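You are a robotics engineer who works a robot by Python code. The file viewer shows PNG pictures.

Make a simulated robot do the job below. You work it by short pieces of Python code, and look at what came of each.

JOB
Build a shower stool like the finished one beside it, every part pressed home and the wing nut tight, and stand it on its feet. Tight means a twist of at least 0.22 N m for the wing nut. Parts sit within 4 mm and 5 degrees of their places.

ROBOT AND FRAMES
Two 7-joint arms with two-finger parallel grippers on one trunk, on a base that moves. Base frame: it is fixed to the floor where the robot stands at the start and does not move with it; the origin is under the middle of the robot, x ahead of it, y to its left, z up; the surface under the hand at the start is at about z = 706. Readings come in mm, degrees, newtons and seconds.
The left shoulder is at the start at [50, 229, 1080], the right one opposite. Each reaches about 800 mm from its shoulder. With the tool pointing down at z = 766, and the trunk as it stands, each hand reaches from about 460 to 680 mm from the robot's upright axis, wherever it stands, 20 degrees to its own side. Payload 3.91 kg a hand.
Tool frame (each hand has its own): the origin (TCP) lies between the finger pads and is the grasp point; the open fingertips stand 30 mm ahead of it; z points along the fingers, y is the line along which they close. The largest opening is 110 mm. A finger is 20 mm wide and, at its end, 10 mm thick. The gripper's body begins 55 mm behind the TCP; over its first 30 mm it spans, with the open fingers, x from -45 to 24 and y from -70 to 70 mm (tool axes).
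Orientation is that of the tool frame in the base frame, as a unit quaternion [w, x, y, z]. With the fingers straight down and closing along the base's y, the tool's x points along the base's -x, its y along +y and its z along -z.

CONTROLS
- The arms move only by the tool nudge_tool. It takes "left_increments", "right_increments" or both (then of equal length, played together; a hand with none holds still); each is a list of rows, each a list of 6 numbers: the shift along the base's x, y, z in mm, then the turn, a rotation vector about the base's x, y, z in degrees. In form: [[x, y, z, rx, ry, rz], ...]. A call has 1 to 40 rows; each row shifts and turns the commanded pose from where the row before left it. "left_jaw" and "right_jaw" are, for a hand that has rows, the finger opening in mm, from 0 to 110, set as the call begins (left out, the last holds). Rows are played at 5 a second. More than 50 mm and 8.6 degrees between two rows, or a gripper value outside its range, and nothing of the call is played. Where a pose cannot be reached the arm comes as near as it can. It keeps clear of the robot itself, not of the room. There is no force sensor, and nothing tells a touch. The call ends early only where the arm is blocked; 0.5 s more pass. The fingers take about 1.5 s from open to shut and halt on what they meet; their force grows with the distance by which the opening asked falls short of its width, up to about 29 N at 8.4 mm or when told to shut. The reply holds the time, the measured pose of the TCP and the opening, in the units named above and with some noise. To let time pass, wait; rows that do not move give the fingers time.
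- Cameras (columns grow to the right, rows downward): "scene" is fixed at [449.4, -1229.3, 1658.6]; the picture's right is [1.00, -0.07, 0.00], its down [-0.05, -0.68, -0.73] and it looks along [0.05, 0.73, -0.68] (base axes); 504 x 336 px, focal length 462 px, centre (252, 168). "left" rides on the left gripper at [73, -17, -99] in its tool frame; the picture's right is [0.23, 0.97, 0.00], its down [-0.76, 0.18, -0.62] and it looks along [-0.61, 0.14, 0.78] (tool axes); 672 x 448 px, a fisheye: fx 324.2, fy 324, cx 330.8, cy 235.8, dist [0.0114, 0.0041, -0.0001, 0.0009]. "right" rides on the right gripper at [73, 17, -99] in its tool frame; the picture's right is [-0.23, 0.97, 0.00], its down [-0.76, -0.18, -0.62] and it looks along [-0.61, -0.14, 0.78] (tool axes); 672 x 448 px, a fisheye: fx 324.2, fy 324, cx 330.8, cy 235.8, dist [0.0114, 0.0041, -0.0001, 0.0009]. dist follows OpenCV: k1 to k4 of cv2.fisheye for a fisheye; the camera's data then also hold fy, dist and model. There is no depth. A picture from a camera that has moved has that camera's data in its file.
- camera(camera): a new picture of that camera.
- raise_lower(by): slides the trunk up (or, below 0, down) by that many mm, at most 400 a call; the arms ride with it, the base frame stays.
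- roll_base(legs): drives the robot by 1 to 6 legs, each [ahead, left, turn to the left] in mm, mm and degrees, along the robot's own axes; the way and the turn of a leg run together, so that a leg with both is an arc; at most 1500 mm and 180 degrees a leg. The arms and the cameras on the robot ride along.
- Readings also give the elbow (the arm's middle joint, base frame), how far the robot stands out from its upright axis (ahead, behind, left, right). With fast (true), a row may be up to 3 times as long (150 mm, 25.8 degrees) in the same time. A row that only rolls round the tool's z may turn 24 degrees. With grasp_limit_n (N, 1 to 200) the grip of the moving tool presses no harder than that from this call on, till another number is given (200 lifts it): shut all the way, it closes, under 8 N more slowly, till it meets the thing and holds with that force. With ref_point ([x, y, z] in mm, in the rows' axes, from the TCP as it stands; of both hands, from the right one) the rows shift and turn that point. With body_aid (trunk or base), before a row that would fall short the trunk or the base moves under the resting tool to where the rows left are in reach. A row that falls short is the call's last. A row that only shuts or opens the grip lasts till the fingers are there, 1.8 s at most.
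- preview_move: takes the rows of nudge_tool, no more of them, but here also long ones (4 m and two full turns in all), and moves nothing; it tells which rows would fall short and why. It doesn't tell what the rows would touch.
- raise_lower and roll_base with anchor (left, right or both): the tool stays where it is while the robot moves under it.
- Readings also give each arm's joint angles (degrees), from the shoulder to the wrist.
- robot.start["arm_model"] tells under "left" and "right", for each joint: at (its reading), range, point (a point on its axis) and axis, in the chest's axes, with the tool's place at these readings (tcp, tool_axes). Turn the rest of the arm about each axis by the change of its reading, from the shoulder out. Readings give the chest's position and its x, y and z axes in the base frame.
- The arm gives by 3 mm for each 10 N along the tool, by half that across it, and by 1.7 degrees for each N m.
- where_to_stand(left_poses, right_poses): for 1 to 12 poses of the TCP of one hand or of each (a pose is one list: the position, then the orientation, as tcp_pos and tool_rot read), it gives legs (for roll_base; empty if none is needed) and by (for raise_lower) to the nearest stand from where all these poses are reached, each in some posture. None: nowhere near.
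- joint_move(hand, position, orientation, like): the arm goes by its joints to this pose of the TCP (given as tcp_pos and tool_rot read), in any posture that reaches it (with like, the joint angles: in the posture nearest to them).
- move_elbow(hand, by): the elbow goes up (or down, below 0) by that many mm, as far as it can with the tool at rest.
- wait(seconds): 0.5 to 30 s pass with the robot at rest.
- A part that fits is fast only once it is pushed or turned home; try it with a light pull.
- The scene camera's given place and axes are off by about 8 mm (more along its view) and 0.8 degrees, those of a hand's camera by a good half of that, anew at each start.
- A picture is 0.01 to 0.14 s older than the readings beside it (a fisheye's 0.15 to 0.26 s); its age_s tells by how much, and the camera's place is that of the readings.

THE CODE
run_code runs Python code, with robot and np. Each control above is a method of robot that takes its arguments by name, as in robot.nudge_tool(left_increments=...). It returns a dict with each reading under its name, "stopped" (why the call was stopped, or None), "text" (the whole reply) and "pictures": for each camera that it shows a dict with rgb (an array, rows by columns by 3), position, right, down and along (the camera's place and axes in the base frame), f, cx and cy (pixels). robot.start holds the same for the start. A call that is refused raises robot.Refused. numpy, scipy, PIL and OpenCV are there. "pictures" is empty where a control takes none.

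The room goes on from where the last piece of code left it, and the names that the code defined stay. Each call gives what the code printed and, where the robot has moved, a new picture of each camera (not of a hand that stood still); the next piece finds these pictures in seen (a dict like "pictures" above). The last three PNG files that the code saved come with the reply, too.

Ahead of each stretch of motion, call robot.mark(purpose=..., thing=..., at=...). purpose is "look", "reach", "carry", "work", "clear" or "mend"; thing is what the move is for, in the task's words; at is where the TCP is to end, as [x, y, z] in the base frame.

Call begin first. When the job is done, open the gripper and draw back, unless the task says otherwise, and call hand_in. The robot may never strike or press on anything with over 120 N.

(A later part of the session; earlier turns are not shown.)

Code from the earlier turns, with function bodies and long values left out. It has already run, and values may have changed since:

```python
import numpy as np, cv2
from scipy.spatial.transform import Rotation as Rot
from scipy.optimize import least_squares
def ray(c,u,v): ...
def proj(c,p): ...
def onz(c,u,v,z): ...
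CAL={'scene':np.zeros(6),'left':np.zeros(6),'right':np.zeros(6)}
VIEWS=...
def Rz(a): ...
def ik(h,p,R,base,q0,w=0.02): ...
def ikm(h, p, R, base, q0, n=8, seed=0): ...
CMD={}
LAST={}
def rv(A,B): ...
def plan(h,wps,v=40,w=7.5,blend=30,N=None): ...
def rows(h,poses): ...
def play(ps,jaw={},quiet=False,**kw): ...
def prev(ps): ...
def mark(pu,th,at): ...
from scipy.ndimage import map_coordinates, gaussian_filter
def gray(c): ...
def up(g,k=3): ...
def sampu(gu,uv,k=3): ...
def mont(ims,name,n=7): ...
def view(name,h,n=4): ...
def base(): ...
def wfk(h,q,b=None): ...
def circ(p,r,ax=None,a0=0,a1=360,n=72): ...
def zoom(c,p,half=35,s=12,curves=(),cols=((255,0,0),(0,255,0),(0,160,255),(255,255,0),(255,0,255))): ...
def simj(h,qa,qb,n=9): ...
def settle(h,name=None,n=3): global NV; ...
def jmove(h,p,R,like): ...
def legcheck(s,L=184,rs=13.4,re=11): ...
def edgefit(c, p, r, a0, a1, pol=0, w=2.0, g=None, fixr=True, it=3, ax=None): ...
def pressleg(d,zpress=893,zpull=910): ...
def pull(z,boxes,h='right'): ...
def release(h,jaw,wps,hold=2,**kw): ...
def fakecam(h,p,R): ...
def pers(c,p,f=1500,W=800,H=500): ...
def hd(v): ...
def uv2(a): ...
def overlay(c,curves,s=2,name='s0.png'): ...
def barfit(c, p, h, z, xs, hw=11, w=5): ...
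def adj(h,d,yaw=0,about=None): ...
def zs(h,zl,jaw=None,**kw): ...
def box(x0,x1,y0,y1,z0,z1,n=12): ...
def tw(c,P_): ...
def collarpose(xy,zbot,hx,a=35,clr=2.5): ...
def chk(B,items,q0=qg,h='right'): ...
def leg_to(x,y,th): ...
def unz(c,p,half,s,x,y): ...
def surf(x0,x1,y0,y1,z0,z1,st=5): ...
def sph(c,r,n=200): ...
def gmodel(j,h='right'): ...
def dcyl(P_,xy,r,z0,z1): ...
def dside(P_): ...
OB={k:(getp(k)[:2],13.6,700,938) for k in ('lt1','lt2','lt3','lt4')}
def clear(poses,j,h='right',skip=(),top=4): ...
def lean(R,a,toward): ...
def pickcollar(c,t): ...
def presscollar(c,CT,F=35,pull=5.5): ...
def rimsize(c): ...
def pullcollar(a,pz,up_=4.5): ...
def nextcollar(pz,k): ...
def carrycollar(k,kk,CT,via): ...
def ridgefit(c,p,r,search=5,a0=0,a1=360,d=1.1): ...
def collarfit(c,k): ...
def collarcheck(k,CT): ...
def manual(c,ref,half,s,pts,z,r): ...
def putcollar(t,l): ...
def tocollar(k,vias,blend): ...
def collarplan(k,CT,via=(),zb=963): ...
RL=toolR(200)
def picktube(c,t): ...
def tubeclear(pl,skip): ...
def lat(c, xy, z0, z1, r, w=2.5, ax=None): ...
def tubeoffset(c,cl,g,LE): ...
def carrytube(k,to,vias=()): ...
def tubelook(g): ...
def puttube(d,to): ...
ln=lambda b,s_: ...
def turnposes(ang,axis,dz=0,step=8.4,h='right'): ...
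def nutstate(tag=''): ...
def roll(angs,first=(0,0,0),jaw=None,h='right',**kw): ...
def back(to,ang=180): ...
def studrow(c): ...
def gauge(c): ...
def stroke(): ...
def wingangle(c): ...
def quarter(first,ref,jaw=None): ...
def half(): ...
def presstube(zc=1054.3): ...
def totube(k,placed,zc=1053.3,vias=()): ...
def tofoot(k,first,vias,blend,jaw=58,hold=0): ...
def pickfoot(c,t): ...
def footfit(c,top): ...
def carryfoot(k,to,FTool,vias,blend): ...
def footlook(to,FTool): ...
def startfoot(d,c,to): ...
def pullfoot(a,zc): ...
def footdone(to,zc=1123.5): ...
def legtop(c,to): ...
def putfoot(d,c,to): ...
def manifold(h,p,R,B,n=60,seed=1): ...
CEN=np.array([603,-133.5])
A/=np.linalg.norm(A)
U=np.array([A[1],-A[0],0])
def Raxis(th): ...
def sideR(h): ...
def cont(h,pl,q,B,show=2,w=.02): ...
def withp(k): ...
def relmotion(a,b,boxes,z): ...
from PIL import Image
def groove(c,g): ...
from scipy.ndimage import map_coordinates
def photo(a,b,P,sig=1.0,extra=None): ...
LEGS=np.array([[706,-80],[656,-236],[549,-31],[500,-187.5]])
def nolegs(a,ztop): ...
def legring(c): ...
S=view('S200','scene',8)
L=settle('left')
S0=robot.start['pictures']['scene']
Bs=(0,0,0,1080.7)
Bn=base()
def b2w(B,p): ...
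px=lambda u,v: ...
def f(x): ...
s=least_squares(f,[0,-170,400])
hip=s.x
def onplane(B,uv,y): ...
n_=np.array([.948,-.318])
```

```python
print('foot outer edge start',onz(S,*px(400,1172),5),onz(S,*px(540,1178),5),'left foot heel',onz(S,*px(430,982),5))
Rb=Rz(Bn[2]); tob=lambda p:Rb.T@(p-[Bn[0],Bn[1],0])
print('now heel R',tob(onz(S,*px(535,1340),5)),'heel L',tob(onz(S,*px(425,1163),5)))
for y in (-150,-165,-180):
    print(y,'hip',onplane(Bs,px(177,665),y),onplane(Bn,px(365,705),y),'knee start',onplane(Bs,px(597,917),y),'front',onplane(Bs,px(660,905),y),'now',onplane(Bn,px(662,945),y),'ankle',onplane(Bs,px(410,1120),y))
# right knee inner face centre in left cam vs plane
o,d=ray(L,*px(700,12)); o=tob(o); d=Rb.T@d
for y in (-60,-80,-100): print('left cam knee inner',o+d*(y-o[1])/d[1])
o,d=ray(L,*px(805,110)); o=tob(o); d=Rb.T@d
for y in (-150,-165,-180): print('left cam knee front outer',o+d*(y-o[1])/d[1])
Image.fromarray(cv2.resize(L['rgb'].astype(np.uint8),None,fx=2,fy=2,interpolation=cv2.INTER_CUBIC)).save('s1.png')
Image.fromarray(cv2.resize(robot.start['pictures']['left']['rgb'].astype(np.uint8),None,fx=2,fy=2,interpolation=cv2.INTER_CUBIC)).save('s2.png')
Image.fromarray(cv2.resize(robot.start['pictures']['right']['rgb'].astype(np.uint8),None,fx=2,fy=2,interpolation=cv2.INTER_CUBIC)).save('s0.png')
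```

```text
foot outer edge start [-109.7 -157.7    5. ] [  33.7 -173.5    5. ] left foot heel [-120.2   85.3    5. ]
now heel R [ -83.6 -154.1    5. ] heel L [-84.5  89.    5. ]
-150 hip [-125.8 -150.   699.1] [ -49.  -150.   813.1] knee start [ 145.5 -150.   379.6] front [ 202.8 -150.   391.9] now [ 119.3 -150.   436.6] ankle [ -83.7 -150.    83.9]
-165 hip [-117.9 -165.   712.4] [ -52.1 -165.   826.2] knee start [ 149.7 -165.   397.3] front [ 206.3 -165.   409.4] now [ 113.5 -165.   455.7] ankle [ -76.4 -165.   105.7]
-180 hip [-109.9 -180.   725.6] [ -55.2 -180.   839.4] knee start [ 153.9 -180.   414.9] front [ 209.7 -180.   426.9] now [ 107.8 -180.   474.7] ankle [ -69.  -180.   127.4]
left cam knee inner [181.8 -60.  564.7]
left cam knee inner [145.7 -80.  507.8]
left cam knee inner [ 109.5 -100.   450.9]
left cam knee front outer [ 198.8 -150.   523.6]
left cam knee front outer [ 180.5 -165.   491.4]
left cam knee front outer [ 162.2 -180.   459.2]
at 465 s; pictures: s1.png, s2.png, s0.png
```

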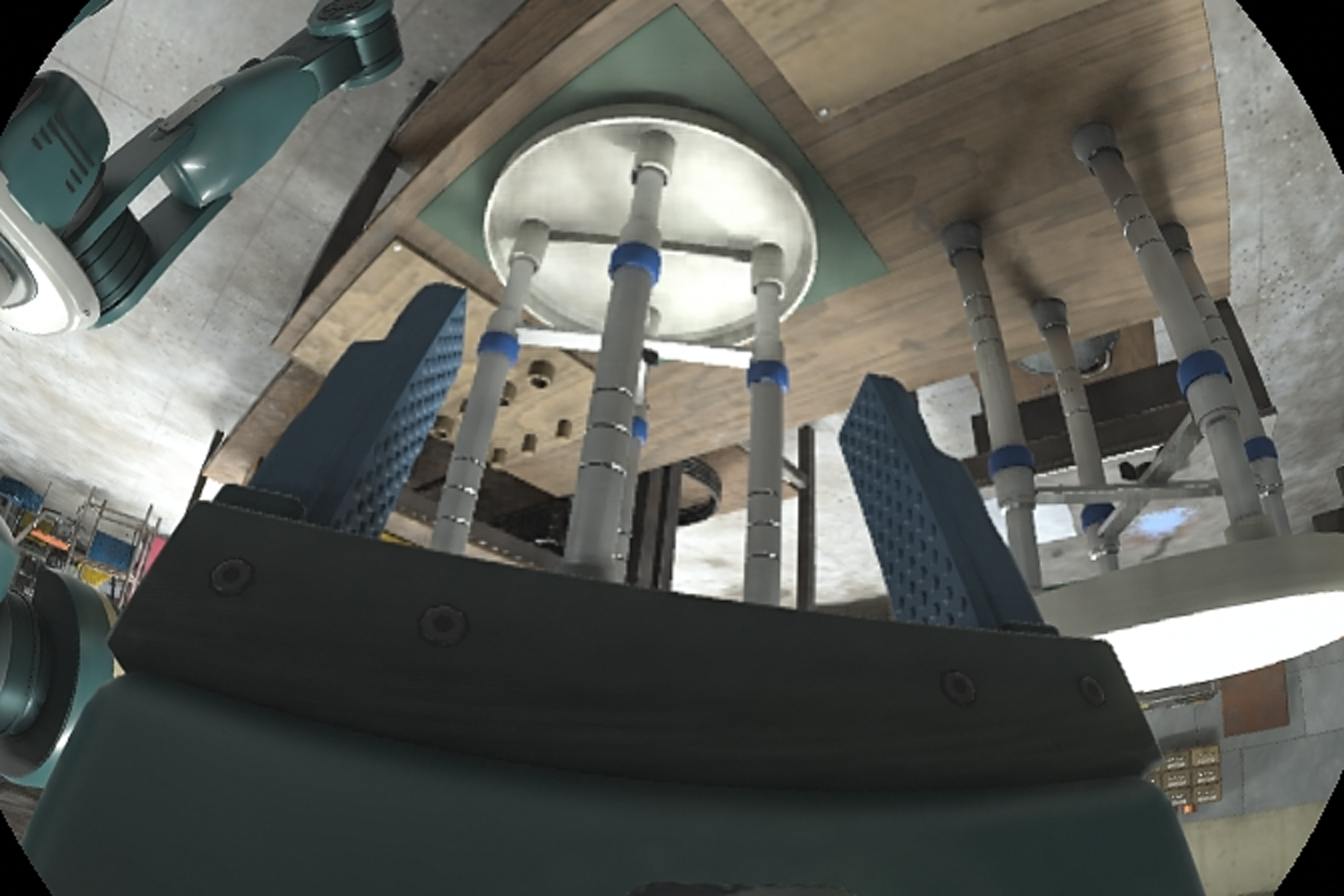

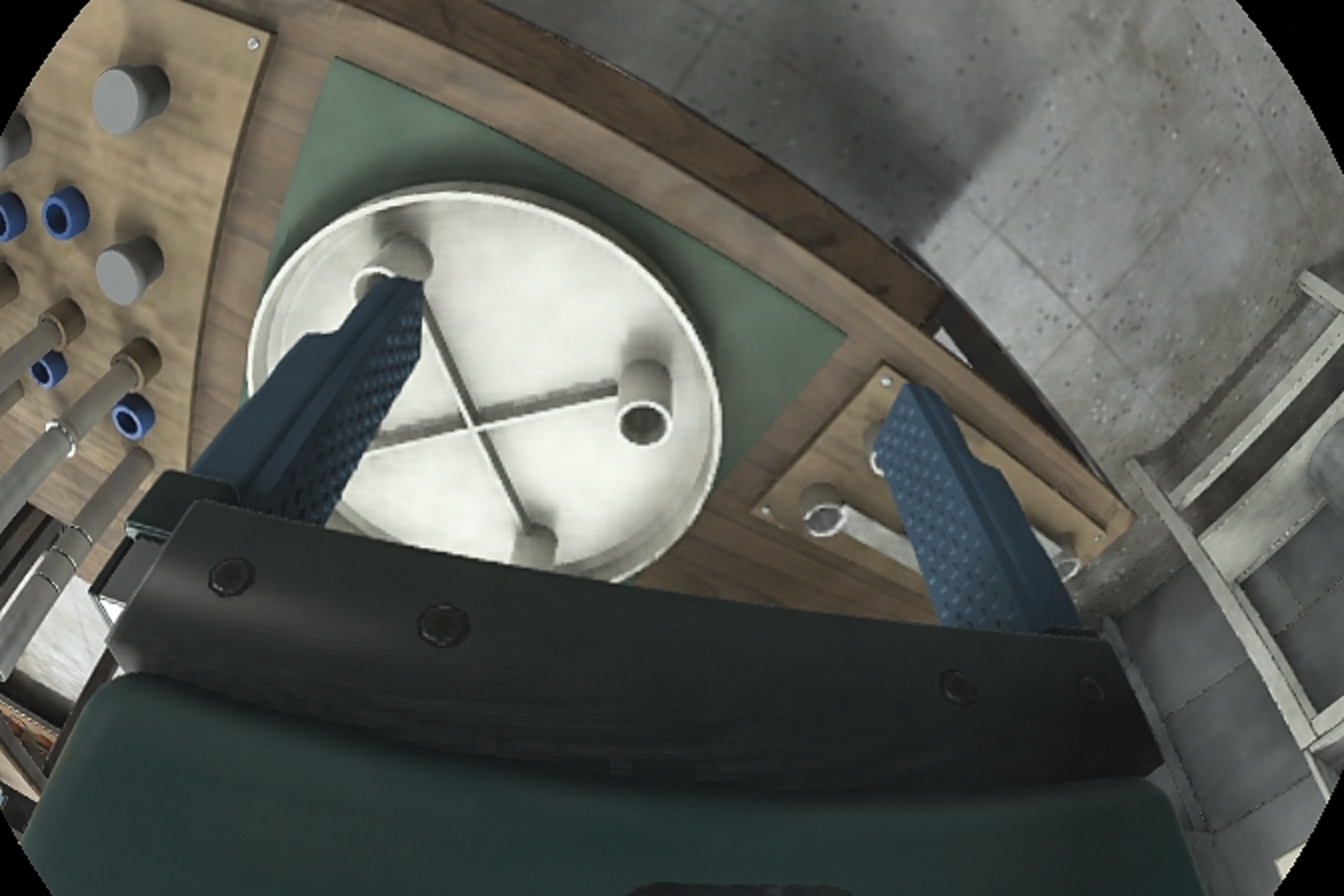

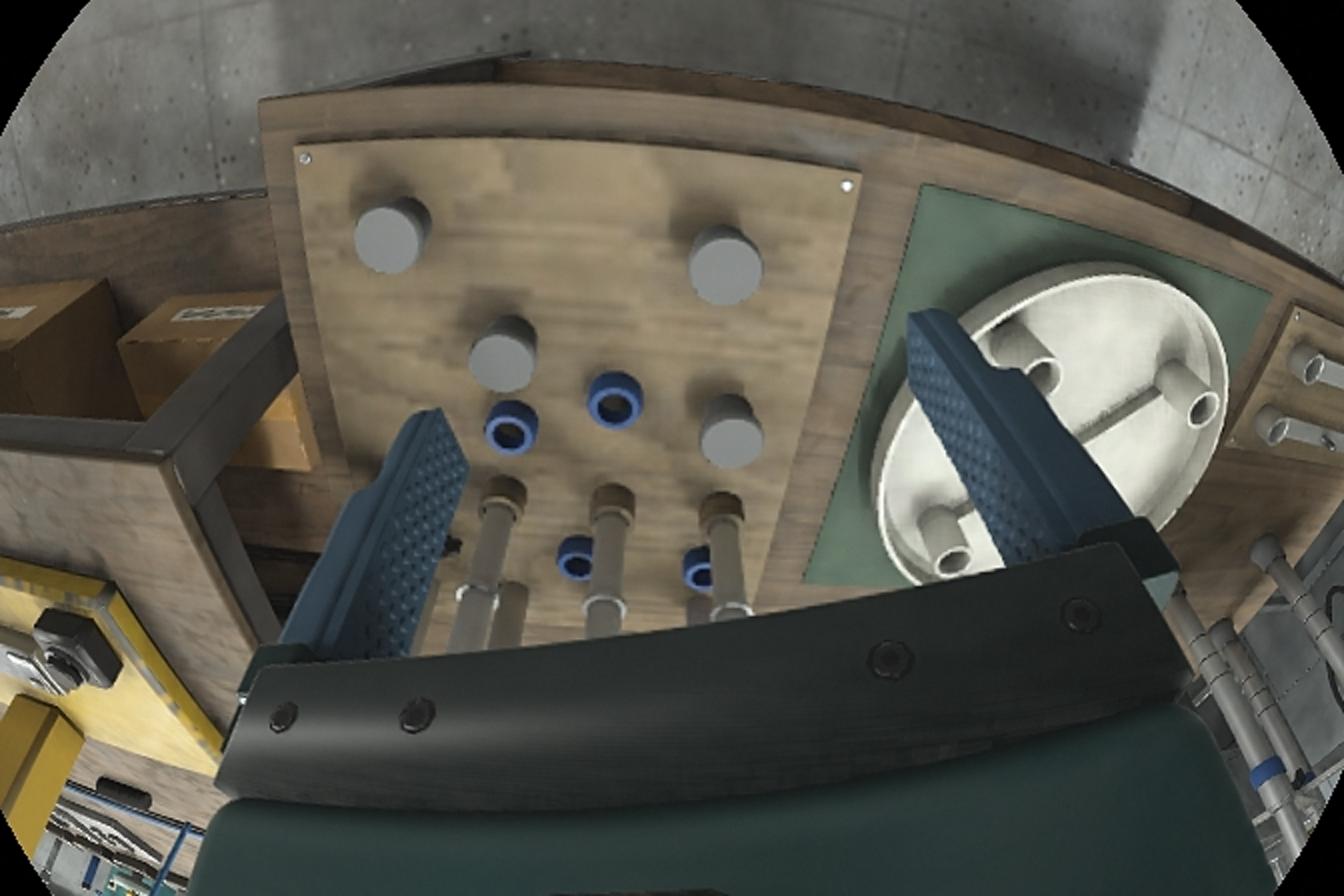

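```python
for y in (-90,-120,-150):
    print(y,'plate low',onplane(Bs,px(520,205),y),'plate up',onplane(Bs,px(440,20),y),'ring front',onplane(Bs,px(415,270),y-20),'ring back',onplane(Bs,px(92,250),y-20),'ring top',onplane(Bs,px(235,110),y-20))
print(wfk('left',np.array(robot.start['left_joint angles']),Bs)[2]); print(wfk('right',np.array(robot.start['right_joint angles']),Bs)[2])
```

```text
-90 plate low [ 188.8  -90.  1045.1] plate up [ 162.4  -90.  1173.2] ring front [ 115.  -110.  1010.1] ring back [ -91.2 -110.  1032.6] ring top [  28.5 -110.  1127.3]
-120 plate low [ 195.7 -120.  1061.1] plate up [ 169.9 -120.  1185.9] ring front [ 124.  -140.  1027.3] ring back [ -76.7 -140.  1049.2] ring top [  39.8 -140.  1141.4]
-150 plate low [ 202.5 -150.  1077.1] plate up [ 177.4 -150.  1198.5] ring front [ 132.9 -170.  1044.5] ring back [ -62.3 -170.  1065.8] ring top [  51.  -170.  1155.5]
[[  50.   164.6 1080.7]
 [  50.   229.  1080.7]
 [ 141.3  230.7 1063.2]
 [ 356.4  217.  1031.3]
 [ 387.9  131.8 1068.1]
 [ 413.1  -51.1 1154.9]
 [ 413.1  -51.1 1099.9]]
[[  50.  -164.6 1080.7]
 [  50.  -229.  1080.7]
 [  51.8 -318.  1107.5]
 [  75.8 -524.7 1172.4]
 [ 169.  -494.3 1176. ]
 [ 346.9 -394.7 1170.2]
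 [ 347.  -394.9 1115.2]]
at 465 s; pictures: none, as the robot has not moved
```

```python
ZM=907.5  # mid height of my stool
def stoolpts():
    P=[circ([0,0,z-ZM],161,n=72) for z in (699.5,718,738)]+[circ([0,0,699.5-ZM],r_,n=36) for r_ in (60,115)]
    for d in (A,-A,U,-U):
        for z in np.arange(760,1080,25): P.append(circ([116*d[0],116*d[1],z-ZM],15,n=8))
        for z in (1082,1098,1115.5): P.append(circ([116*d[0],116*d[1],z-ZM],20.5,n=12))
    return np.vstack(P)
SP=stoolpts()
def dbox(P,lo,hi):
    d=np.maximum(np.array(lo)-P,P-np.array(hi)); return np.linalg.norm(np.maximum(d,0),axis=1)+np.minimum(d.max(1),0)
def dcap(P,a,b,r):
    t=np.clip((P-a)@(b-a)/((b-a)@(b-a)),0,1); return np.linalg.norm(P-a-t[:,None]*(b-a),axis=1)-r
def dbody(P,B):
    Q=(P-[B[0],B[1],B[3]])@Rz(B[2]); d=[dbox(Q,(-130,-120,-50),(200,120,140)),dbox(Q,(-110,-110,-140),(150,110,-50)),dbox(Q,(-100,-100,-230),(110,100,-140)),dbox(Q,(-190,-170,-420),(30,170,-230))]
    for s in (1,-1):
        d.append(dcyl(np.column_stack([Q[:,0],Q[:,2],s*Q[:,1]]),(25,0),115,100,178)); d.append(np.linalg.norm(Q-[50,229*s,0],axis=1)-70)
    return np.min(d)
MODEL=[((921,144),162,1068,1113)]+[(g,21,697,1070) for g in ((841,59),(837,225),(1005,64),(1000,227))]
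def dmodel(P): return min(dcyl(P,*o).min() for o in MODEL)
def darm(P,h,q,B):
    pts=wfk(h,q,B)[2]; return min(dcap(P,pts[2],pts[3],58).min(),(np.linalg.norm(P-pts[3],axis=1)-72).min(),dcap(P,pts[3],pts[5],50).min())
GZ={'left':806.,'right':889.}
def gR(h):
    z=A if h=='right' else -A; x=np.array([0,0,-1. if h=='right' else 1.]); return np.column_stack([x,np.cross(z,x),z])
def hand(h,M,Rs): return M+Rs@((116*A if h=='left' else -116*A)+[0,0,GZ[h]-ZM]),Rs@gR(h)
Q0={'left':np.array([47,-4,-46,53,119,-59,91.]),'right':np.array([45,50,-40,45,150,-100,-100.])}
def evalflip(B,mu,ma,mz=1000,dH=0,ths=(0,30,52,70,90,110,128,150,180),show=False):
    kn=b2w(B,(213,-172,0))[:2]@n_; out={'knee':410-kn}; qs={}
    for h in Q0:
        p,R=hand(h,np.array([*CEN,ZM]),np.eye(3)); o=ikm(h,p,R,B,Q0[h],1); qs[h]=o[0]
        if show: print(h,'grasp',np.round(o[0]).astype(int),o[1],np.round(o[3]))
        out['j4'+h[0]]=o[0][3]; out['j6g'+h[0]]=o[0][5]; out['e'+h[0]]=o[1]
    B2=(B[0],B[1],B[2],B[3]+dH); rec=[]
    for th in ths:
        M=np.array([*CEN,mz])+mu*U+ma*A; Rs=Raxis(th); P=M+SP@Rs.T; row=[dbody(P,B2),dmodel(P),P[:,2].min()-706]
        for h in Q0:
            p,R=hand(h,M,Rs); q0=qs[h].copy(); qq,e,el=ik(h,p,R,B2,q0,w=.005); qs[h]=qq; row+=[darm(P,h,qq,B2),e,qq[5]]
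            if show: print('  ',th,h,np.round(qq).astype(int),round(e,1),np.round(el),np.round(row[:3]),round(row[-3]))
        rec.append(row)
    rec=np.array(rec); out.update(body=rec[:,0].min(),model=rec[:,1].min(),table=rec[:,2].min(),armL=rec[:,3].min(),armR=rec[:,6].min(),err=rec[:,[4,7]].max(),j6R=rec[:,8].min())
    return {k:int(round(v)) for k,v in out.items()}
def Bua(u,a,hdg,H): p=CEN+u*U[:2]+a*A[:2]; return (round(p[0],1),round(p[1],1),hdg,H)
for B_,mu,ma,dH in (((33.8,-175,34.1,1040),-50,0,100),(Bua(-573,130,27.5,1010),-60,0,0),(Bua(-573,130,27.5,1010),-60,0,100),(Bua(-590,140,22,1000),-60,0,100),(Bua(-560,165,27.5,1020),-50,-20,100),(Bua(-590,115,32,1000),-60,0,100)):
    print(B_,mu,ma,dH,evalflip(B_,mu,ma,dH=dH))
```

```text
(33.8, -175, 34.1, 1040) -50 0 100 {'knee': 56, 'j4l': 48, 'j6gl': -60, 'el': 0, 'j4r': 52, 'j6gr': -105, 'er': 0, 'body': 53, 'model': 76, 'table': 33, 'armL': 96, 'armR': 73, 'err': 181, 'j6R': -99}
(np.float64(34.9), np.float64(-283.4), 27.5, 1010) -60 0 0 {'knee': 15, 'j4l': 53, 'j6gl': -74, 'el': 0, 'j4r': 47, 'j6gr': -97, 'er': 0, 'body': 50, 'model': 85, 'table': 33, 'armL': 77, 'armR': 111, 'err': 212, 'j6R': -88}
(np.float64(34.9), np.float64(-283.4), 27.5, 1010) -60 0 100 {'knee': 15, 'j4l': 53, 'j6gl': -74, 'el': 0, 'j4r': 47, 'j6gr': -97, 'er': 0, 'body': 63, 'model': 85, 'table': 33, 'armL': 70, 'armR': 108, 'err': 204, 'j6R': -90}
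(np.float64(15.2), np.float64(-282.4), 22, 1000) -60 0 100 {'knee': 32, 'j4l': 57, 'j6gl': -73, 'el': 0, 'j4r': 10, 'j6gr': -108, 'er': 0, 'body': 90, 'model': 85, 'table': 33, 'armL': 68, 'armR': 90, 'err': 202, 'j6R': -96}
(np.float64(30.2), np.float64(-246.3), 27.5, 1020) -50 -20 100 {'knee': 31, 'j4l': 55, 'j6gl': -69, 'el': 0, 'j4r': 45, 'j6gr': -100, 'er': 0, 'body': 64, 'model': 83, 'table': 33, 'armL': 82, 'armR': 85, 'err': 192, 'j6R': -97}
(np.float64(26.7), np.float64(-304.6), 32, 1000) -60 0 100 {'knee': 20, 'j4l': 36, 'j6gl': -78, 'el': 0, 'j4r': 50, 'j6gr': -95, 'er': 0, 'body': 71, 'model': 85, 'table': 33, 'armL': 74, 'armR': 112, 'err': 215, 'j6R': -89}
at 465 s; pictures: none, as the robot has not moved
```

```python
print(evalflip(Bua(-560,165,27.5,1020),-50,-20,dH=100,show=True))
```

```text
left grasp [ 44   4 -30  55 112 -69  93] 0.0 [164.  97. 808.]
right grasp [  54   36  -25   45  132 -100  -86] 0.0 [ 454. -481.  883.]
   0 left [ 35   7 -32  70 109 -63  99] 0.0 [127.  90. 876.] [184. 177.  86.] 110
   0 right [ 41  44 -20  60 137 -97 -83] 0.0 [ 423. -535.  960.] [184. 177.  86.] 123
   30 left [ 29  13 -37  87 109 -55 136] 0.0 [ 87. 108. 863.] [150. 102.  33.] 110
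   30 right [ 41  48 -25  64 142 -94 -55] 0.0 [ 420. -554.  968.] [150. 102.  33.] 117
   52 left [ 32  20 -45  97 112 -46 163] 0.0 [ 73. 141. 876.] [94. 88. 39.] 110
   52 right [ 41  51 -28  66 146 -92 -34] 0.0 [ 418. -566.  977.] [94. 88. 39.] 96
   70 left [ 49  32 -67 103 136 -28 172] 0.0 [ 86. 210. 947.] [64. 97. 72.] 110
   70 right [ 42  53 -32  67 149 -91 -16] 0.0 [ 418. -573.  985.] [64. 97. 72.] 87
   90 left [ 64  36 -82 107 164 -20 172] 6.7 [ 101.  237. 1006.] [102. 102. 133.] 110
   90 right [ 44  55 -35  68 152 -90   3] 0.0 [ 420. -579.  995.] [102. 102. 133.] 85
   110 left [ 50  33 -69 109 164 -18 172] 62.6 [ 85. 214. 952.] [107.  83.  95.] 107
   110 right [ 46  56 -39  68 155 -89  22] 0.0 [ 422. -583. 1004.] [107.  83.  95.] 94
   128 left [ 38  26 -59 111 164  -9 172] 110.3 [ 75. 173. 902.] [ 79. 104.  58.] 107
   128 right [ 49  57 -43  68 157 -88  39] 0.0 [ 426. -583. 1012.] [ 79. 104.  58.] 107
   150 left [ 24  10 -50 116 164  14 172] 159.2 [ 74.  77. 844.] [ 75. 127.  46.] 96
   150 right [ 52  57 -48  67 159 -88  61] 0.0 [ 431. -581. 1020.] [ 75. 127.  46.] 125
   180 left [ 18 -23 -38 117 164  55 172] 191.6 [120. -91. 858.] [156. 163.  86.] 82
   180 right [ 57  57 -54  64 161 -89  89] 0.0 [ 438. -574. 1030.] [156. 163.  86.] 125
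{'knee': 31, 'j4l': 55, 'j6gl': -69, 'el': 0, 'j4r': 45, 'j6gr': -100, 'er': 0, 'body': 64, 'model': 83, 'table': 33, 'armL': 82, 'armR': 85, 'err': 192, 'j6R': -97}
at 465 s; pictures: none, as the robot has not moved
```

```python
GZ={'left':797.,'right':887.}; DEEP=8
def gR(h):
    z=A if h=='right' else -A; x=np.array([0,0,1.]); return np.column_stack([x,np.cross(z,x),z])
def hand(h,M,Rs): return M+Rs@(((116+DEEP)*A if h=='left' else -(116+DEEP)*A)+[0,0,GZ[h]-ZM]),Rs@gR(h)
Q0={'left':np.array([47,-4,-46,53,119,-59,91.]),'right':np.array([45,50,-40,45,135,-100,90.])}
TH=-np.array((0,30,52,70,90,110,128,150,180))
for B_,mu,ma,dH in (((33.8,-175,34.1,1040),-50,0,100),((33.8,-175,34.1,1040),-50,0,0),(Bua(-573,130,27.5,1010),-60,0,0),(Bua(-573,130,27.5,1010),-60,0,100),(Bua(-565,160,27.5,1020),-60,0,0),(Bua(-565,160,27.5,1020),-60,0,100),(Bua(-575,150,33,1010),-60,0,0),(Bua(-575,150,33,1010),-60,0,100)):
    print(B_,mu,ma,dH,evalflip(B_,mu,ma,dH=dH,ths=TH))
print(evalflip(Bua(-570,155,31,1010),-60,0,dH=0,ths=TH,show=True))
```

```text
(33.8, -175, 34.1, 1040) -50 0 100 {'knee': 56, 'j4l': 47, 'j6gl': -62, 'el': 0, 'j4r': 50, 'j6gr': -106, 'er': 0, 'body': 69, 'model': 55, 'table': 33, 'armL': 114, 'armR': 20, 'err': 0, 'j6R': -115}
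(33.8, -175, 34.1, 1040) -50 0 0 {'knee': 56, 'j4l': 47, 'j6gl': -62, 'el': 0, 'j4r': 50, 'j6gr': -106, 'er': 0, 'body': 53, 'model': 55, 'table': 33, 'armL': 114, 'armR': 18, 'err': 0, 'j6R': -115}
(np.float64(34.9), np.float64(-283.4), 27.5, 1010) -60 0 0 {'knee': 15, 'j4l': 52, 'j6gl': -75, 'el': 0, 'j4r': 45, 'j6gr': -98, 'er': 0, 'body': 66, 'model': 65, 'table': 33, 'armL': 114, 'armR': 69, 'err': 0, 'j6R': -102}
(np.float64(34.9), np.float64(-283.4), 27.5, 1010) -60 0 100 {'knee': 15, 'j4l': 52, 'j6gl': -75, 'el': 0, 'j4r': 45, 'j6gr': -98, 'er': 0, 'body': 72, 'model': 65, 'table': 33, 'armL': 114, 'armR': 68, 'err': 0, 'j6R': -102}
(np.float64(28.1), np.float64(-253.1), 27.5, 1020) -60 0 0 {'knee': 31, 'j4l': 52, 'j6gl': -71, 'el': 0, 'j4r': 41, 'j6gr': -102, 'er': 0, 'body': 66, 'model': 65, 'table': 33, 'armL': 114, 'armR': 59, 'err': 0, 'j6R': -105}
(np.float64(28.1), np.float64(-253.1), 27.5, 1020) -60 0 100 {'knee': 31, 'j4l': 52, 'j6gl': -71, 'el': 0, 'j4r': 41, 'j6gr': -102, 'er': 0, 'body': 72, 'model': 65, 'table': 33, 'armL': 114, 'armR': 57, 'err': 0, 'j6R': -105}
(np.float64(23.9), np.float64(-266.6), 33, 1010) -60 0 0 {'knee': 35, 'j4l': 37, 'j6gl': -74, 'el': 0, 'j4r': 49, 'j6gr': -99, 'er': 0, 'body': 70, 'model': 65, 'table': 33, 'armL': 114, 'armR': 55, 'err': 0, 'j6R': -106}
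(np.float64(23.9), np.float64(-266.6), 33, 1010) -60 0 100 {'knee': 35, 'j4l': 37, 'j6gl': -74, 'el': 0, 'j4r': 49, 'j6gr': -99, 'er': 0, 'body': 74, 'model': 65, 'table': 33, 'armL': 114, 'armR': 55, 'err': 1, 'j6R': -106}
left grasp [ 49   1 -32  45 115 -72  89] 0.0 [164.  85. 820.]
right grasp [  51   39  -21   47  132 -100   96] 0.0 [ 458. -491.  872.]
   0 left [ 43  10 -34  80 110 -63 114] 0.0 [118. 115. 798.] [174. 183.  86.] 114
   0 right [ 43  51 -14  75 141 -90 113] 0.0 [ 438. -555.  876.] [174. 183.  86.] 133
   -30 left [ 52   4 -30  62 110 -69  78] 0.0 [164. 104. 834.] [ 92. 102.  33.] 114
   -30 right [ 45  46 -10  72 135 -94  85] 0.0 [ 444. -534.  869.] [ 92. 102.  33.] 133
   -52 left [ 60   0 -28  49 110 -73  54] 0.0 [193.  99. 872.] [67. 81. 39.] 114
   -52 right [ 46  43  -7  70 131 -96  65] 0.0 [ 448. -519.  867.] [67. 81. 39.] 131
   -70 left [ 67  -2 -26  42 110 -75  35] 0.0 [210.  96. 903.] [72. 65. 72.] 114
   -70 right [ 47  41  -4  69 129 -98  48] 0.0 [ 451. -509.  866.] [72. 65. 72.] 128
   -90 left [ 71  -3 -25  39 109 -76  18] 0.0 [219.  96. 929.] [ 98. 100. 133.] 114
   -90 right [ 48  39  -2  69 126 -99  30] 0.0 [ 453. -499.  866.] [ 98. 100. 133.] 85
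   -110 left [ 73  -2 -24  43 108 -76   4] 0.0 [220.  99. 939.] [71. 92. 95.] 114
   -110 right [  49   38    1   69  124 -101   12] 0.0 [ 454. -491.  864.] [71. 92. 95.] 61
   -128 left [ 73  -1 -23  51 106 -74  -7] 0.0 [217. 104. 936.] [67. 77. 59.] 114
   -128 right [  49   36    4   70  122 -102   -4] 0.0 [ 455. -484.  862.] [67. 77. 59.] 55
   -150 left [ 70   0 -23  63 103 -73 -19] 0.0 [210. 111. 923.] [115.  77.  46.] 114
   -150 right [  49   34    7   72  120 -103  -23] 0.0 [ 453. -477.  858.] [115.  77.  46.] 88
   -180 left [ 65   3 -22  81  99 -71 -37] 0.0 [195. 116. 895.] [147. 168.  86.] 114
   -180 right [  48   32   12   75  117 -105  -50] 0.0 [ 450. -468.  849.] [147. 168.  86.] 120
{'knee': 34, 'j4l': 45, 'j6gl': -72, 'el': 0, 'j4r': 47, 'j6gr': -100, 'er': 0, 'body': 67, 'model': 65, 'table': 33, 'armL': 114, 'armR': 55, 'err': 0, 'j6R': -105}
at 465 s; pictures: none, as the robot has not moved
```

```python
GZ={'left':799.,'right':887.}; PITCH={'left':14.,'right':0.}
def gR(h):
    z=A if h=='right' else -A; x=np.array([0,0,-1.]); R=np.column_stack([x,np.cross(z,x),z])
    return R@Rot.from_rotvec([0,np.radians(PITCH[h]),0]).as_matrix()
def hand(h,M,Rs): return M+Rs@((116*A if h=='left' else -116*A)+[0,0,GZ[h]-ZM]-DEEP*gR(h)[:,2]),Rs@gR(h)
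print(gR('left')[:,2],gR('left')[:,0])
Q0={'left':np.array([47,-4,-46,53,119,-59,-90.]),'right':np.array([45,50,-40,45,135,-100,-90.])}
def evalflip(B,mu,ma,yaw=0,mz=1000,dH=0,ths=(0,30,52,70,90,110,128,150,180),show=False):
    kn=b2w(B,(213,-172,0))[:2]@n_; out={'knee':410-kn}; qs={}
    for h in Q0:
        p,R=hand(h,np.array([*CEN,ZM]),np.eye(3)); o=ikm(h,p,R,B,Q0[h],1); qs[h]=o[0]
        if show: print(h,'grasp',np.round(o[0]).astype(int),o[1],np.round(o[3]))
        out['j4'+h[0]]=o[0][3]; out['j6g'+h[0]]=o[0][5]; out['e'+h[0]]=o[1]
    B2=(B[0],B[1],B[2],B[3]+dH); rec=[]
    for th in ths:
        M=np.array([*CEN,mz])+mu*U+ma*A; Rs=Rz(yaw)@Raxis(th); P=M+SP@Rs.T; row=[dbody(P,B2),dmodel(P),P[:,2].min()-706]
        for h in Q0:
            p,R=hand(h,M,Rs); q0=qs[h].copy(); qq,e,el=ik(h,p,R,B2,q0,w=.005); qs[h]=qq; row+=[darm(P,h,qq,B2),e,qq[5]]
            if show: print('  ',th,h,np.round(qq).astype(int),round(e,1),np.round(el),np.round(row[:3]),round(row[-3]))
        rec.append(row)
    rec=np.array(rec); out.update(body=rec[:,0].min(),model=rec[:,1].min(),table=rec[:,2].min(),armL=rec[:,3].min(),armR=rec[:,6].min(),err=rec[:,[4,7]].max(),j6R=rec[4,8])
    return {k:int(round(v)) for k,v in out.items()}
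for B_ in ((33.8,-175,34.1,1070),Bua(-565,160,29,1040)):
  for mu,ma,yaw,dH in ((-40,0,0,0),(-40,0,0,100),(-25,-20,-10,0),(-25,-20,-10,100),(-10,-40,-12,0),(-10,-40,-12,100),(-15,-60,-15,0)):
    print(np.round(B_),mu,ma,yaw,dH,evalflip(B_,mu,ma,yaw,dH=dH))
```

```text
[ 0.4 -0.9 -0.2] [-0.1  0.2 -1. ]
[  34. -175.   34. 1070.] -40 0 0 0 {'knee': 56, 'j4l': 51, 'j6gl': -57, 'el': 0, 'j4r': 45, 'j6gr': -107, 'er': 0, 'body': 40, 'model': 67, 'table': 33, 'armL': 128, 'armR': 72, 'err': 0, 'j6R': -92}
[  34. -175.   34. 1070.] -40 0 0 100 {'knee': 56, 'j4l': 51, 'j6gl': -57, 'el': 0, 'j4r': 45, 'j6gr': -107, 'er': 0, 'body': 66, 'model': 67, 'table': 33, 'armL': 128, 'armR': 77, 'err': 0, 'j6R': -95}
[  34. -175.   34. 1070.] -25 -20 -10 0 {'knee': 56, 'j4l': 51, 'j6gl': -57, 'el': 0, 'j4r': 45, 'j6gr': -107, 'er': 0, 'body': 61, 'model': 56, 'table': 33, 'armL': 128, 'armR': 98, 'err': 0, 'j6R': -83}
[  34. -175.   34. 1070.] -25 -20 -10 100 {'knee': 56, 'j4l': 51, 'j6gl': -57, 'el': 0, 'j4r': 45, 'j6gr': -107, 'er': 0, 'body': 85, 'model': 56, 'table': 33, 'armL': 128, 'armR': 108, 'err': 0, 'j6R': -85}
[  34. -175.   34. 1070.] -10 -40 -12 0 {'knee': 56, 'j4l': 51, 'j6gl': -57, 'el': 0, 'j4r': 45, 'j6gr': -107, 'er': 0, 'body': 84, 'model': 42, 'table': 33, 'armL': 128, 'armR': 105, 'err': 0, 'j6R': -84}
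[  34. -175.   34. 1070.] -10 -40 -12 100 {'knee': 56, 'j4l': 51, 'j6gl': -57, 'el': 0, 'j4r': 45, 'j6gr': -107, 'er': 0, 'body': 107, 'model': 42, 'table': 33, 'armL': 128, 'armR': 104, 'err': 14, 'j6R': -87}
[  34. -175.   34. 1070.] -15 -60 -15 0 {'knee': 56, 'j4l': 51, 'j6gl': -57, 'el': 0, 'j4r': 45, 'j6gr': -107, 'er': 0, 'body': 90, 'model': 53, 'table': 33, 'armL': 128, 'armR': 105, 'err': 7, 'j6R': -84}
[  28. -253.   29. 1040.] -40 0 0 0 {'knee': 32, 'j4l': 54, 'j6gl': -67, 'el': 0, 'j4r': 41, 'j6gr': -102, 'er': 0, 'body': 62, 'model': 67, 'table': 33, 'armL': 128, 'armR': 104, 'err': 0, 'j6R': -85}
[  28. -253.   29. 1040.] -40 0 0 100 {'knee': 32, 'j4l': 54, 'j6gl': -67, 'el': 0, 'j4r': 41, 'j6gr': -102, 'er': 0, 'body': 75, 'model': 67, 'table': 33, 'armL': 128, 'armR': 99, 'err': 0, 'j6R': -88}
[  28. -253.   29. 1040.] -25 -20 -10 0 {'knee': 32, 'j4l': 54, 'j6gl': -67, 'el': 0, 'j4r': 41, 'j6gr': -102, 'er': 0, 'body': 80, 'model': 56, 'table': 33, 'armL': 128, 'armR': 131, 'err': 0, 'j6R': -74}
[  28. -253.   29. 1040.] -25 -20 -10 100 {'knee': 32, 'j4l': 54, 'j6gl': -67, 'el': 0, 'j4r': 41, 'j6gr': -102, 'er': 0, 'body': 93, 'model': 56, 'table': 33, 'armL': 127, 'armR': 128, 'err': 0, 'j6R': -76}
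[  28. -253.   29. 1040.] -10 -40 -12 0 {'knee': 32, 'j4l': 54, 'j6gl': -67, 'el': 0, 'j4r': 41, 'j6gr': -102, 'er': 0, 'body': 99, 'model': 42, 'table': 33, 'armL': 125, 'armR': 128, 'err': 0, 'j6R': -75}
[  28. -253.   29. 1040.] -10 -40 -12 100 {'knee': 32, 'j4l': 54, 'j6gl': -67, 'el': 0, 'j4r': 41, 'j6gr': -102, 'er': 0, 'body': 112, 'model': 42, 'table': 33, 'armL': 128, 'armR': 125, 'err': 7, 'j6R': -78}
[  28. -253.   29. 1040.] -15 -60 -15 0 {'knee': 32, 'j4l': 54, 'j6gl': -67, 'el': 0, 'j4r': 41, 'j6gr': -102, 'er': 0, 'body': 100, 'model': 53, 'table': 33, 'armL': 127, 'armR': 132, 'err': 1, 'j6R': -73}
at 465 s; pictures: none, as the robot has not moved
```

```python
AZ={'left':0.,'right':-8.}
def gR(h):
    z=A if h=='right' else -A; x=np.array([0,0,-1.]); R=np.column_stack([x,np.cross(z,x),z])
    return Rz(AZ[h])@R@Rot.from_rotvec([0,np.radians(PITCH[h]),0]).as_matrix()
DH=148; M0=np.array([*CEN,ZM]); PRE={}
for h in ('left','right'):
    pg,Rg=hand(h,M0,np.eye(3)); PRE[h]=(pg-Rg[:,2]*62+[0,0,DH],Rg); print(h,pg,PRE[h][0],ikm(h,*PRE[h],base(),Q0[h],1))
OB['FNR']=(np.array([499.,-187.5]),20.5,1080,1116)
OB['peg1']=(np.array([709.7,-446.7]),12,700,740); OB['peg2']=(np.array([683.7,-524.5]),12,700,740)
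p=CMD['right'][0]; q=np.array(LAST['right_joint angles']); B=base()
Rg=PRE['right'][1]
def slerp(Ra,Rb,t): return Rot.from_rotvec(np.radians(rv(Ra,Rb))*t).as_matrix()@Ra
print('turn',np.linalg.norm(rv(RL,Rg)),np.linalg.norm(rv(CMD['left'][1],PRE['left'][1])))
for via,t_ in (((545,-370,1172),.15),((560,-380,1150),.25),((580,-360,1165),.3)):
    pl=[CMD['right']]*2+plan('right',[(p[0],p[1],1178),(via,slerp(RL,Rg,t_)),((660,-365,1070),slerp(RL,Rg,.8)),PRE['right']],v=44,w=8,blend=[16,70,50])
    print(via,len(pl),clear(pl[4:],60)); prev({'right':pl}); cont('right',pl[2:],q,B,show=3)
```

```text
left [545.7 -23.8 800.9] [517.9  29.5 963.9] (array([ 45.9,   4.9, -45.9,  58.2, 107.4, -63.5, -81.3]), np.float64(0.0), 28, array([ 132.3,  182.9, 1019.6]))
right [ 659.4 -243.9  887. ] [ 680.1 -302.3 1035. ] (array([  36.6,   53.3,  -14.1,   37.3,  138.4, -108.9,  -97.6]), np.float64(0.0), 6, array([ 447.6, -468.2, 1085.3]))
turn 119.74765232957685 51.449534049456624
(545, -370, 1172) 22 [('finger-FNR', 31.5), ('finger-FR', 34.9), ('finger-NR', 44.7), ('finger-FFR', 44.8)]
every row is in reach
   [ 498. -187. 1137.] [-44 120  55 119 112 -86  65] 0.0 [ 453. -484. 1339.]
   [ 518. -266. 1175.] [-34 101  58 120 109 -99  50] 0.0 [ 415. -558. 1281.]
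   [ 556. -355. 1159.] [ -31   76   62  115  101 -103   18] 0.0 [ 358. -601. 1172.]
   [ 592. -368. 1130.] [-27  67  57 106 105 -92 -11] 0.0 [ 335. -600. 1126.]
   [ 626. -366. 1100.] [-17  63  43  90 117 -88 -41] 0.0 [ 342. -584. 1099.]
   [ 657. -354. 1069.] [  7  58  22  68 125 -97 -68] 0.0 [ 384. -538. 1073.]
   [ 678. -309. 1039.] [  32   48    8   42  122 -112  -90] 0.0 [ 438. -459. 1063.]
   [ 680. -302. 1035.] [  36   47    6   37  121 -114  -93] 0.0 [ 447. -447. 1067.]
(560, -380, 1150) 21 [('finger-FNR', 27.6), ('finger-FR', 34.9), ('finger-NR', 40.7), ('finger-FFR', 44.8)]
every row is in reach
   [ 498. -187. 1137.] [-44 120  55 119 112 -86  65] 0.0 [ 453. -484. 1339.]
   [ 523. -266. 1167.] [-35  98  58 121 107 -96  46] 0.0 [ 409. -565. 1267.]
   [ 564. -359. 1145.] [-32  72  63 114 101 -98   9] 0.0 [ 344. -604. 1154.]
   [ 601. -373. 1117.] [-27  65  55 102 108 -90 -21] 0.0 [ 329. -599. 1116.]
   [ 636. -367. 1089.] [-13  63  37  84 121 -88 -51] 0.0 [ 350. -577. 1095.]
   [ 666. -343. 1059.] [  16   56   16   60  126 -102  -76] 0.0 [ 402. -515. 1067.]
   [ 680. -302. 1035.] [  36   47    5   37  121 -114  -93] 0.0 [ 447. -448. 1067.]
(580, -360, 1165) 20 [('finger-FNR', 30.8), ('finger-FR', 34.9), ('finger-NR', 43.8), ('finger-FFR', 44.8)]
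every row is in reach
   [ 498. -187. 1138.] [-44 120  55 119 112 -86  65] 0.0 [ 453. -484. 1339.]
   [ 534. -262. 1172.] [-35  97  59 119 107 -94  42] 0.0 [ 409. -566. 1266.]
   [ 582. -344. 1155.] [-32  75  61 111 104 -93   4] 0.0 [ 352. -603. 1166.]
   [ 617. -362. 1121.] [-27  68  51  97 115 -85 -29] 0.0 [ 338. -599. 1128.]
   [ 648. -360. 1084.] [ -8  65  28  77 129 -88 -61] 0.0 [ 364. -572. 1103.]
   [ 673. -325. 1048.] [  24   53    7   51  128 -105  -84] 0.0 [ 421. -492. 1067.]
   [ 680. -302. 1035.] [  36   48    2   37  124 -113  -94] 0.0 [ 447. -452. 1070.]
at 465 s; pictures: scene
```

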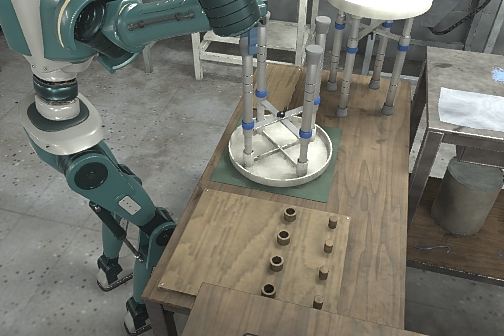

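```python
AZ['right']=-10.
pg,Rg=hand('right',M0,np.eye(3)); Rp=Rz(-8)@Rg; PRE['right']=(pg-Rp[:,2]*62+[0,0,DH],Rp)
pr=[CMD['right']]*2+plan('right',[(p[0],p[1],1178),((575,-362,1165),slerp(RL,Rp,.28)),((650,-365,1075),slerp(RL,Rp,.8)),PRE['right']],v=44,w=8,blend=[16,70,50])
pll=plan('left',[((500,70,985),slerp(CMD['left'][1],PRE['left'][1],.85)),PRE['left']],blend=40,N=13); pll=[CMD['left']]*(len(pr)-len(pll))+pll
print(len(pr),clear(pr[4:],60),clear(pll,90,'left'))
qe=cont('right',pr[2:],q,B,show=4); ql=cont('left',pll[-13:],np.array(LAST['left_joint angles']),B,show=4)
tx=robot.preview_move(right_increments=rows('right',pr),left_increments=rows('left',pll))['text']; print(tx)
if tx.startswith('every'):
    mark('reach','shower stool',[float(x) for x in pg])
    r=play({'right':pr,'left':pll},{'right':60,'left':60}); cr=settle('right'); cl=settle('left')
```

```text
20 [('finger-FNR', 30.5), ('finger-FR', 34.3), ('finger-NR', 43.5), ('finger-FFR', 44.3)] [('finger-NL', 42.2), ('body-NL', 95.8), ('body-FNL', 106.8), ('finger-FNL', 116.7)]
   [ 498. -187. 1137.] [-44 120  55 119 112 -86  65] 0.0 [ 453. -484. 1339.]
   [ 548. -301. 1170.] [-33  88  60 119 102 -97  33] 0.0 [ 386. -588. 1224.]
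   [ 599. -361. 1135.] [-29  66  58 107 104 -87 -12] 0.0 [ 330. -602. 1126.]
   [ 638. -361. 1088.] [-14  58  40  87 120 -84 -52] 0.0 [ 338. -572. 1074.]
   [ 667. -312. 1040.] [ 15  47  19  60 125 -98 -83] 0.0 [ 394. -489. 1033.]
   [ 669. -305. 1035.] [  18   46   17   57  125 -100  -86] 0.0 [ 401. -479. 1032.]
   [ 472.  178. 1120.] [ 85  17 -66  62  99 -94 -59] 0.0 [ 154.  274. 1207.]
   [ 484.  133. 1064.] [ 72  19 -62  68 103 -79 -60] 0.0 [ 137.  273. 1141.]
   [ 496.   85. 1004.] [ 57  16 -56  67 108 -66 -70] 0.0 [ 123.  246. 1070.]
   [518.  30. 964.] [ 48   7 -52  58 113 -61 -83] 0.0 [ 133.  194. 1028.]
every row is in reach
right tcp [ 669.6 -305.5 1036.4] err [ 0.2 -0.4  1.4] rot [ 0.2  0.1 -0.2] jaw 59.8 q [ 17  48  16  57 128 -99 -87] elb [ 400 -484 1035]
left tcp [516.3  29.7 965. ] err [-1.6  0.2  1.1] rot [-0.2 -0.1 -0. ] jaw 60.0 q [ 48   7 -51  59 112 -61 -82] elb [ 133  195 1026]
at 471 s; pictures: scene, right, left
```

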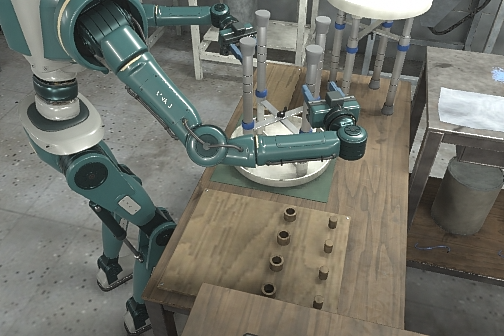

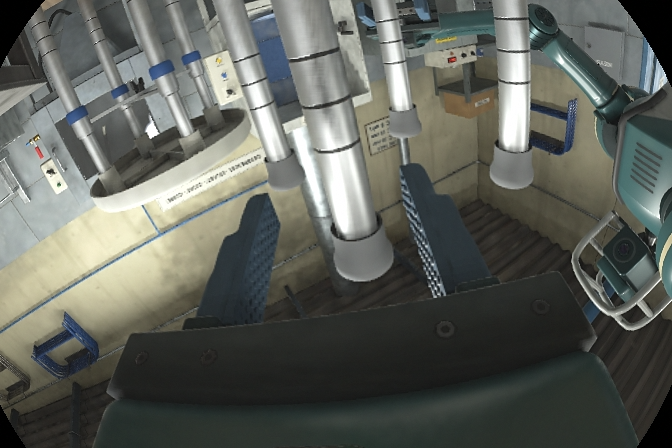

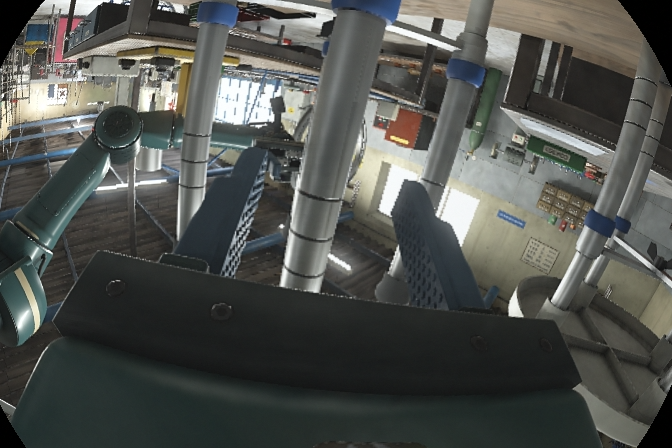

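```python
def vprofile(c,g,r,z0,z1,step=.25):
    d=c['position']-np.array([g[0],g[1],0]); d[2]=0; d/=np.linalg.norm(d); zz=np.arange(z0,z1,step); gu=up(gray(c)); I=[]
    for a_ in np.arange(-40,41,5):
        e=Rz(a_)@d; P=np.column_stack([np.tile(np.array(g[:2])+r*e[:2],(len(zz),1)),zz]); I.append(sampu(gu,proj(c,P)))
    return zz,np.mean(I,0)
from scipy.signal import find_peaks
for k,g in zip(('FL','FR','NL','NR'),LEGS):
    n,v,w=lat(cr,g,1030,1070,13.5,6); 
    zz,I=vprofile(cr,g,13.5,960,1040); J=gaussian_filter(I,12)-gaussian_filter(I,2); gz=zz[find_peaks(J,prominence=8)[0]]
    z2,I2=vprofile(cr,g,17,1068,1092); G=np.abs(np.gradient(gaussian_filter(I2,2)))
    print(k,'side off',round(v-n@g,1),'grooves',gz,'foot lip',z2[G.argmax()])
mont([zoom(cr,[g[0],g[1],1065],70,7*np.linalg.norm(cr['position'][:2]-g)/330,[circ([g[0],g[1],1080],17),circ([g[0],g[1],1115.5],20),circ([g[0],g[1],1022],13.5)]) [:600,:600] if False else cv2.resize(zoom(cr,[g[0],g[1],1068],int(70*330/np.linalg.norm(cr['position']-[g[0],g[1],1068])),8,[circ([g[0],g[1],1080],17),circ([g[0],g[1],1115.5],20),circ([g[0],g[1],1022],13.5)]),(450,450),interpolation=cv2.INTER_AREA) for g in LEGS],'s0.png',4)
```

```text
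FL side off -1.8 grooves [ 975.5  988.8 1000.5 1016.  1025.2] foot lip 1082.75
FR side off -3.9 grooves [ 975.8  990.8 1000.8 1008.5 1025.5] foot lip 1084.25
NL side off 0.5 grooves [ 975.5  991.8 1000.5 1013.2 1025.2] foot lip 1083.0
NR side off 0.5 grooves [ 975.8  985.5 1000.8 1013.2 1025.5] foot lip 1082.75
at 471 s; pictures: s0.png
```

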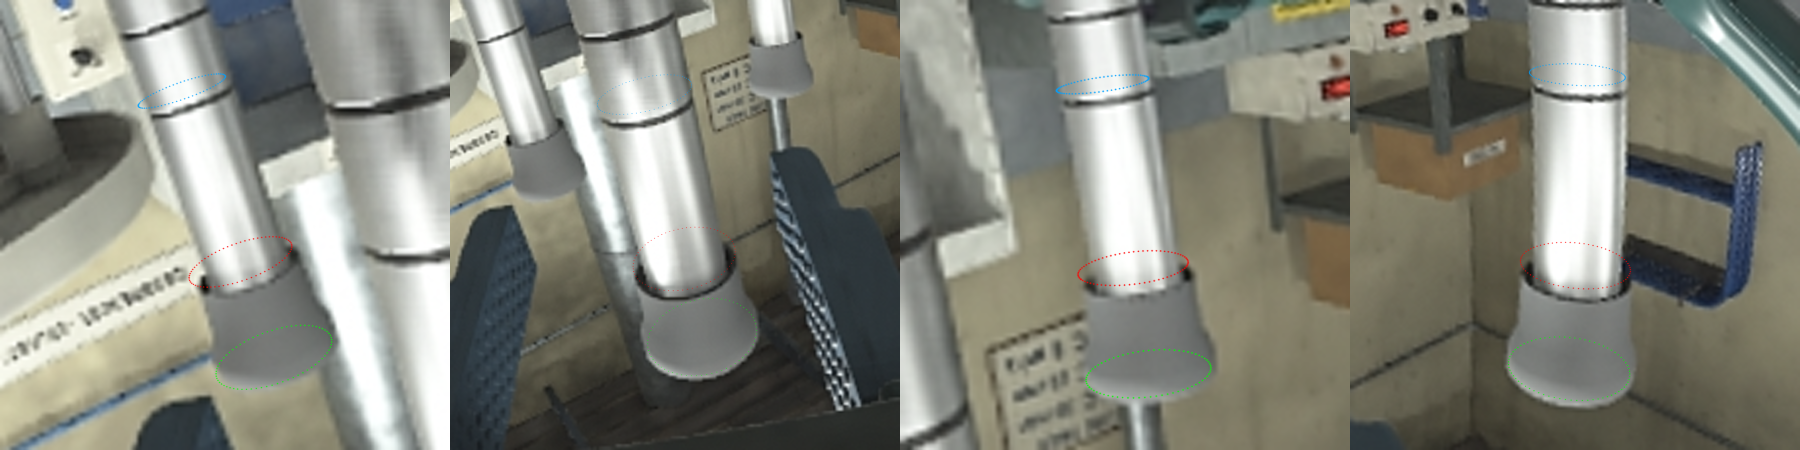

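```python
mark('reach','shower stool',[float(x) for x in pg])
r=robot.raise_lower(by=-148); LAST.update(r); print(r['text'])
cr=settle('right'); cl=settle('left')
for h,c_ in (('right',cr),('left',cl)):
    print(h,c_['tp'],LAST[h+'_tcp_pos'],CMD[h][0]-[0,0,148],rv(CMD[h][1],c_['tR']))
```

```text
time_s: 472.9
left_tcp_pos: [516.7, 29.0, 817.1]
left_tool_rot: [0.528, 0.407, 0.674, -0.318]
left_gripper_width: 60.0
left_joint angles: [48.2, 7.0, -52.3, 58.4, 114.1, -60.2, -82.7]
left_elbow: [132.1, 193.3, 881.5]
right_tcp_pos: [671.4, -304.4, 888.5]
right_tool_rot: [0.457, -0.539, 0.457, 0.541]
right_gripper_width: 59.8
right_joint angles: [16.5, 48.3, 15.1, 57.5, 128.7, -98.2, -87.2]
right_elbow: [397.4, -485.5, 891.4]
trunk travel left (down, up): [-299.0, 204.0]
robot x, y, heading: [33.8, -175.0, 34.1]
stands out: [582.0, 295.0, 326.0, 685.0]
chest position: [35.2, -174.6, 1079.1]
chest axes: [[0.8255, 0.5645, 0.0], [-0.5645, 0.8255, 0.0], [0.0, 0.0, 1.0]]
right [ 670.6 -306.4  887.3] [669.1, -306.1, 888.2] [ 669.4 -305.1  887. ] [ 0.1  0.2 -0.2]
left [517.3  30.1 815.1] [516.6, 28.7, 816.6] [517.9  29.5 815.9] [-0.1 -0.1  0. ]
at 474 s; pictures: scene, right, left
```

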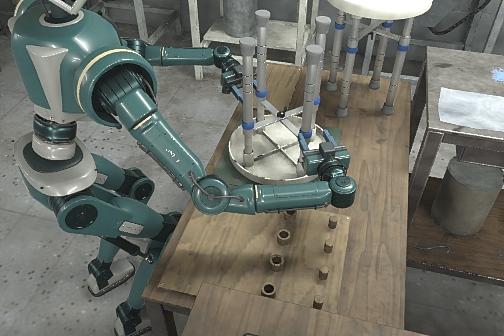

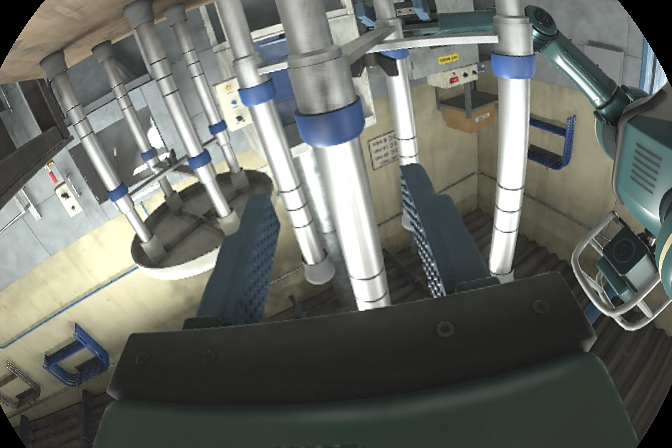

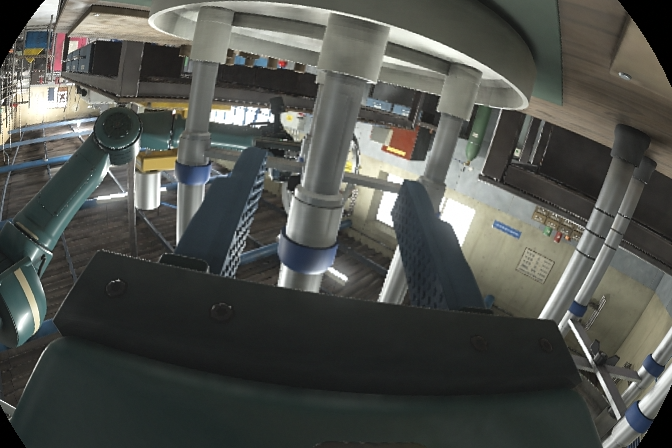

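```python
for h in CMD: CMD[h]=(CMD[h][0]-[0,0,148],CMD[h][1])
res={}
for k,g in zip(('FL','FR','NL','NR'),LEGS):
    rowsA=[];b_=[]
    for nm,c_,z0,z1,r_ in (('R',cr,880,925,13.5),('L',cl,770,815,12.5)):
        n,v,w=lat(c_,g,z0,z1,r_,5); g2=g+n*(v-n@g); n,v,w=lat(c_,g2,z0,z1,r_,2.5); print(k,nm,'n',np.round(n,2),'off',round(v-n@g,1),'w',w); rowsA.append(n); b_.append(v)
    res[k]=(rowsA,b_)
    if k in('FL','NR'): print('   ->',np.linalg.solve(rowsA,b_))
FRp=LEGS[1]+res['FR'][0][0]*(res['FR'][1][0]-res['FR'][0][0]@LEGS[1]); NLp=LEGS[2]+res['NL'][0][1]*(res['NL'][1][1]-res['NL'][0][1]@LEGS[2]); print(FRp,NLp)
ims=[zoom(cr,[*FRp,868],70,5,[circ([*FRp,871],17),circ([*FRp,852],17.5),circ([*FRp,826],15.4),circ([*FRp,887],13.5)]),zoom(cl,[*NLp,815],70,5,[circ([*NLp,822],14),circ([*NLp,852],17.5),circ([*NLp,826],15.4),circ([*NLp,799],12.5)])]
mont(ims,'s0.png',2)
```

```text
FL R n [-1.   0.1] off -0.1 w -1.15
FL L n [0.6 0.8] off -1.5 w -1.55
   -> [705.9 -81.9]
FR R n [-1.  -0.1] off -1.8 w 1.25
FR L n [0.9 0.5] off 0.1 w -0.95
NL R n [-0.9 -0.3] off -0.1 w -0.55
NL L n [0.8 0.5] off -2.2 w -0.32
NR R n [-0.8 -0.6] off -0.0 w -0.05
NR L n [1.  0.1] off -0.3 w -1.57
   -> [ 499.5 -186.8]
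[ 657.8 -235.9] [547.2 -32.2]
at 474 s; pictures: s0.png
```

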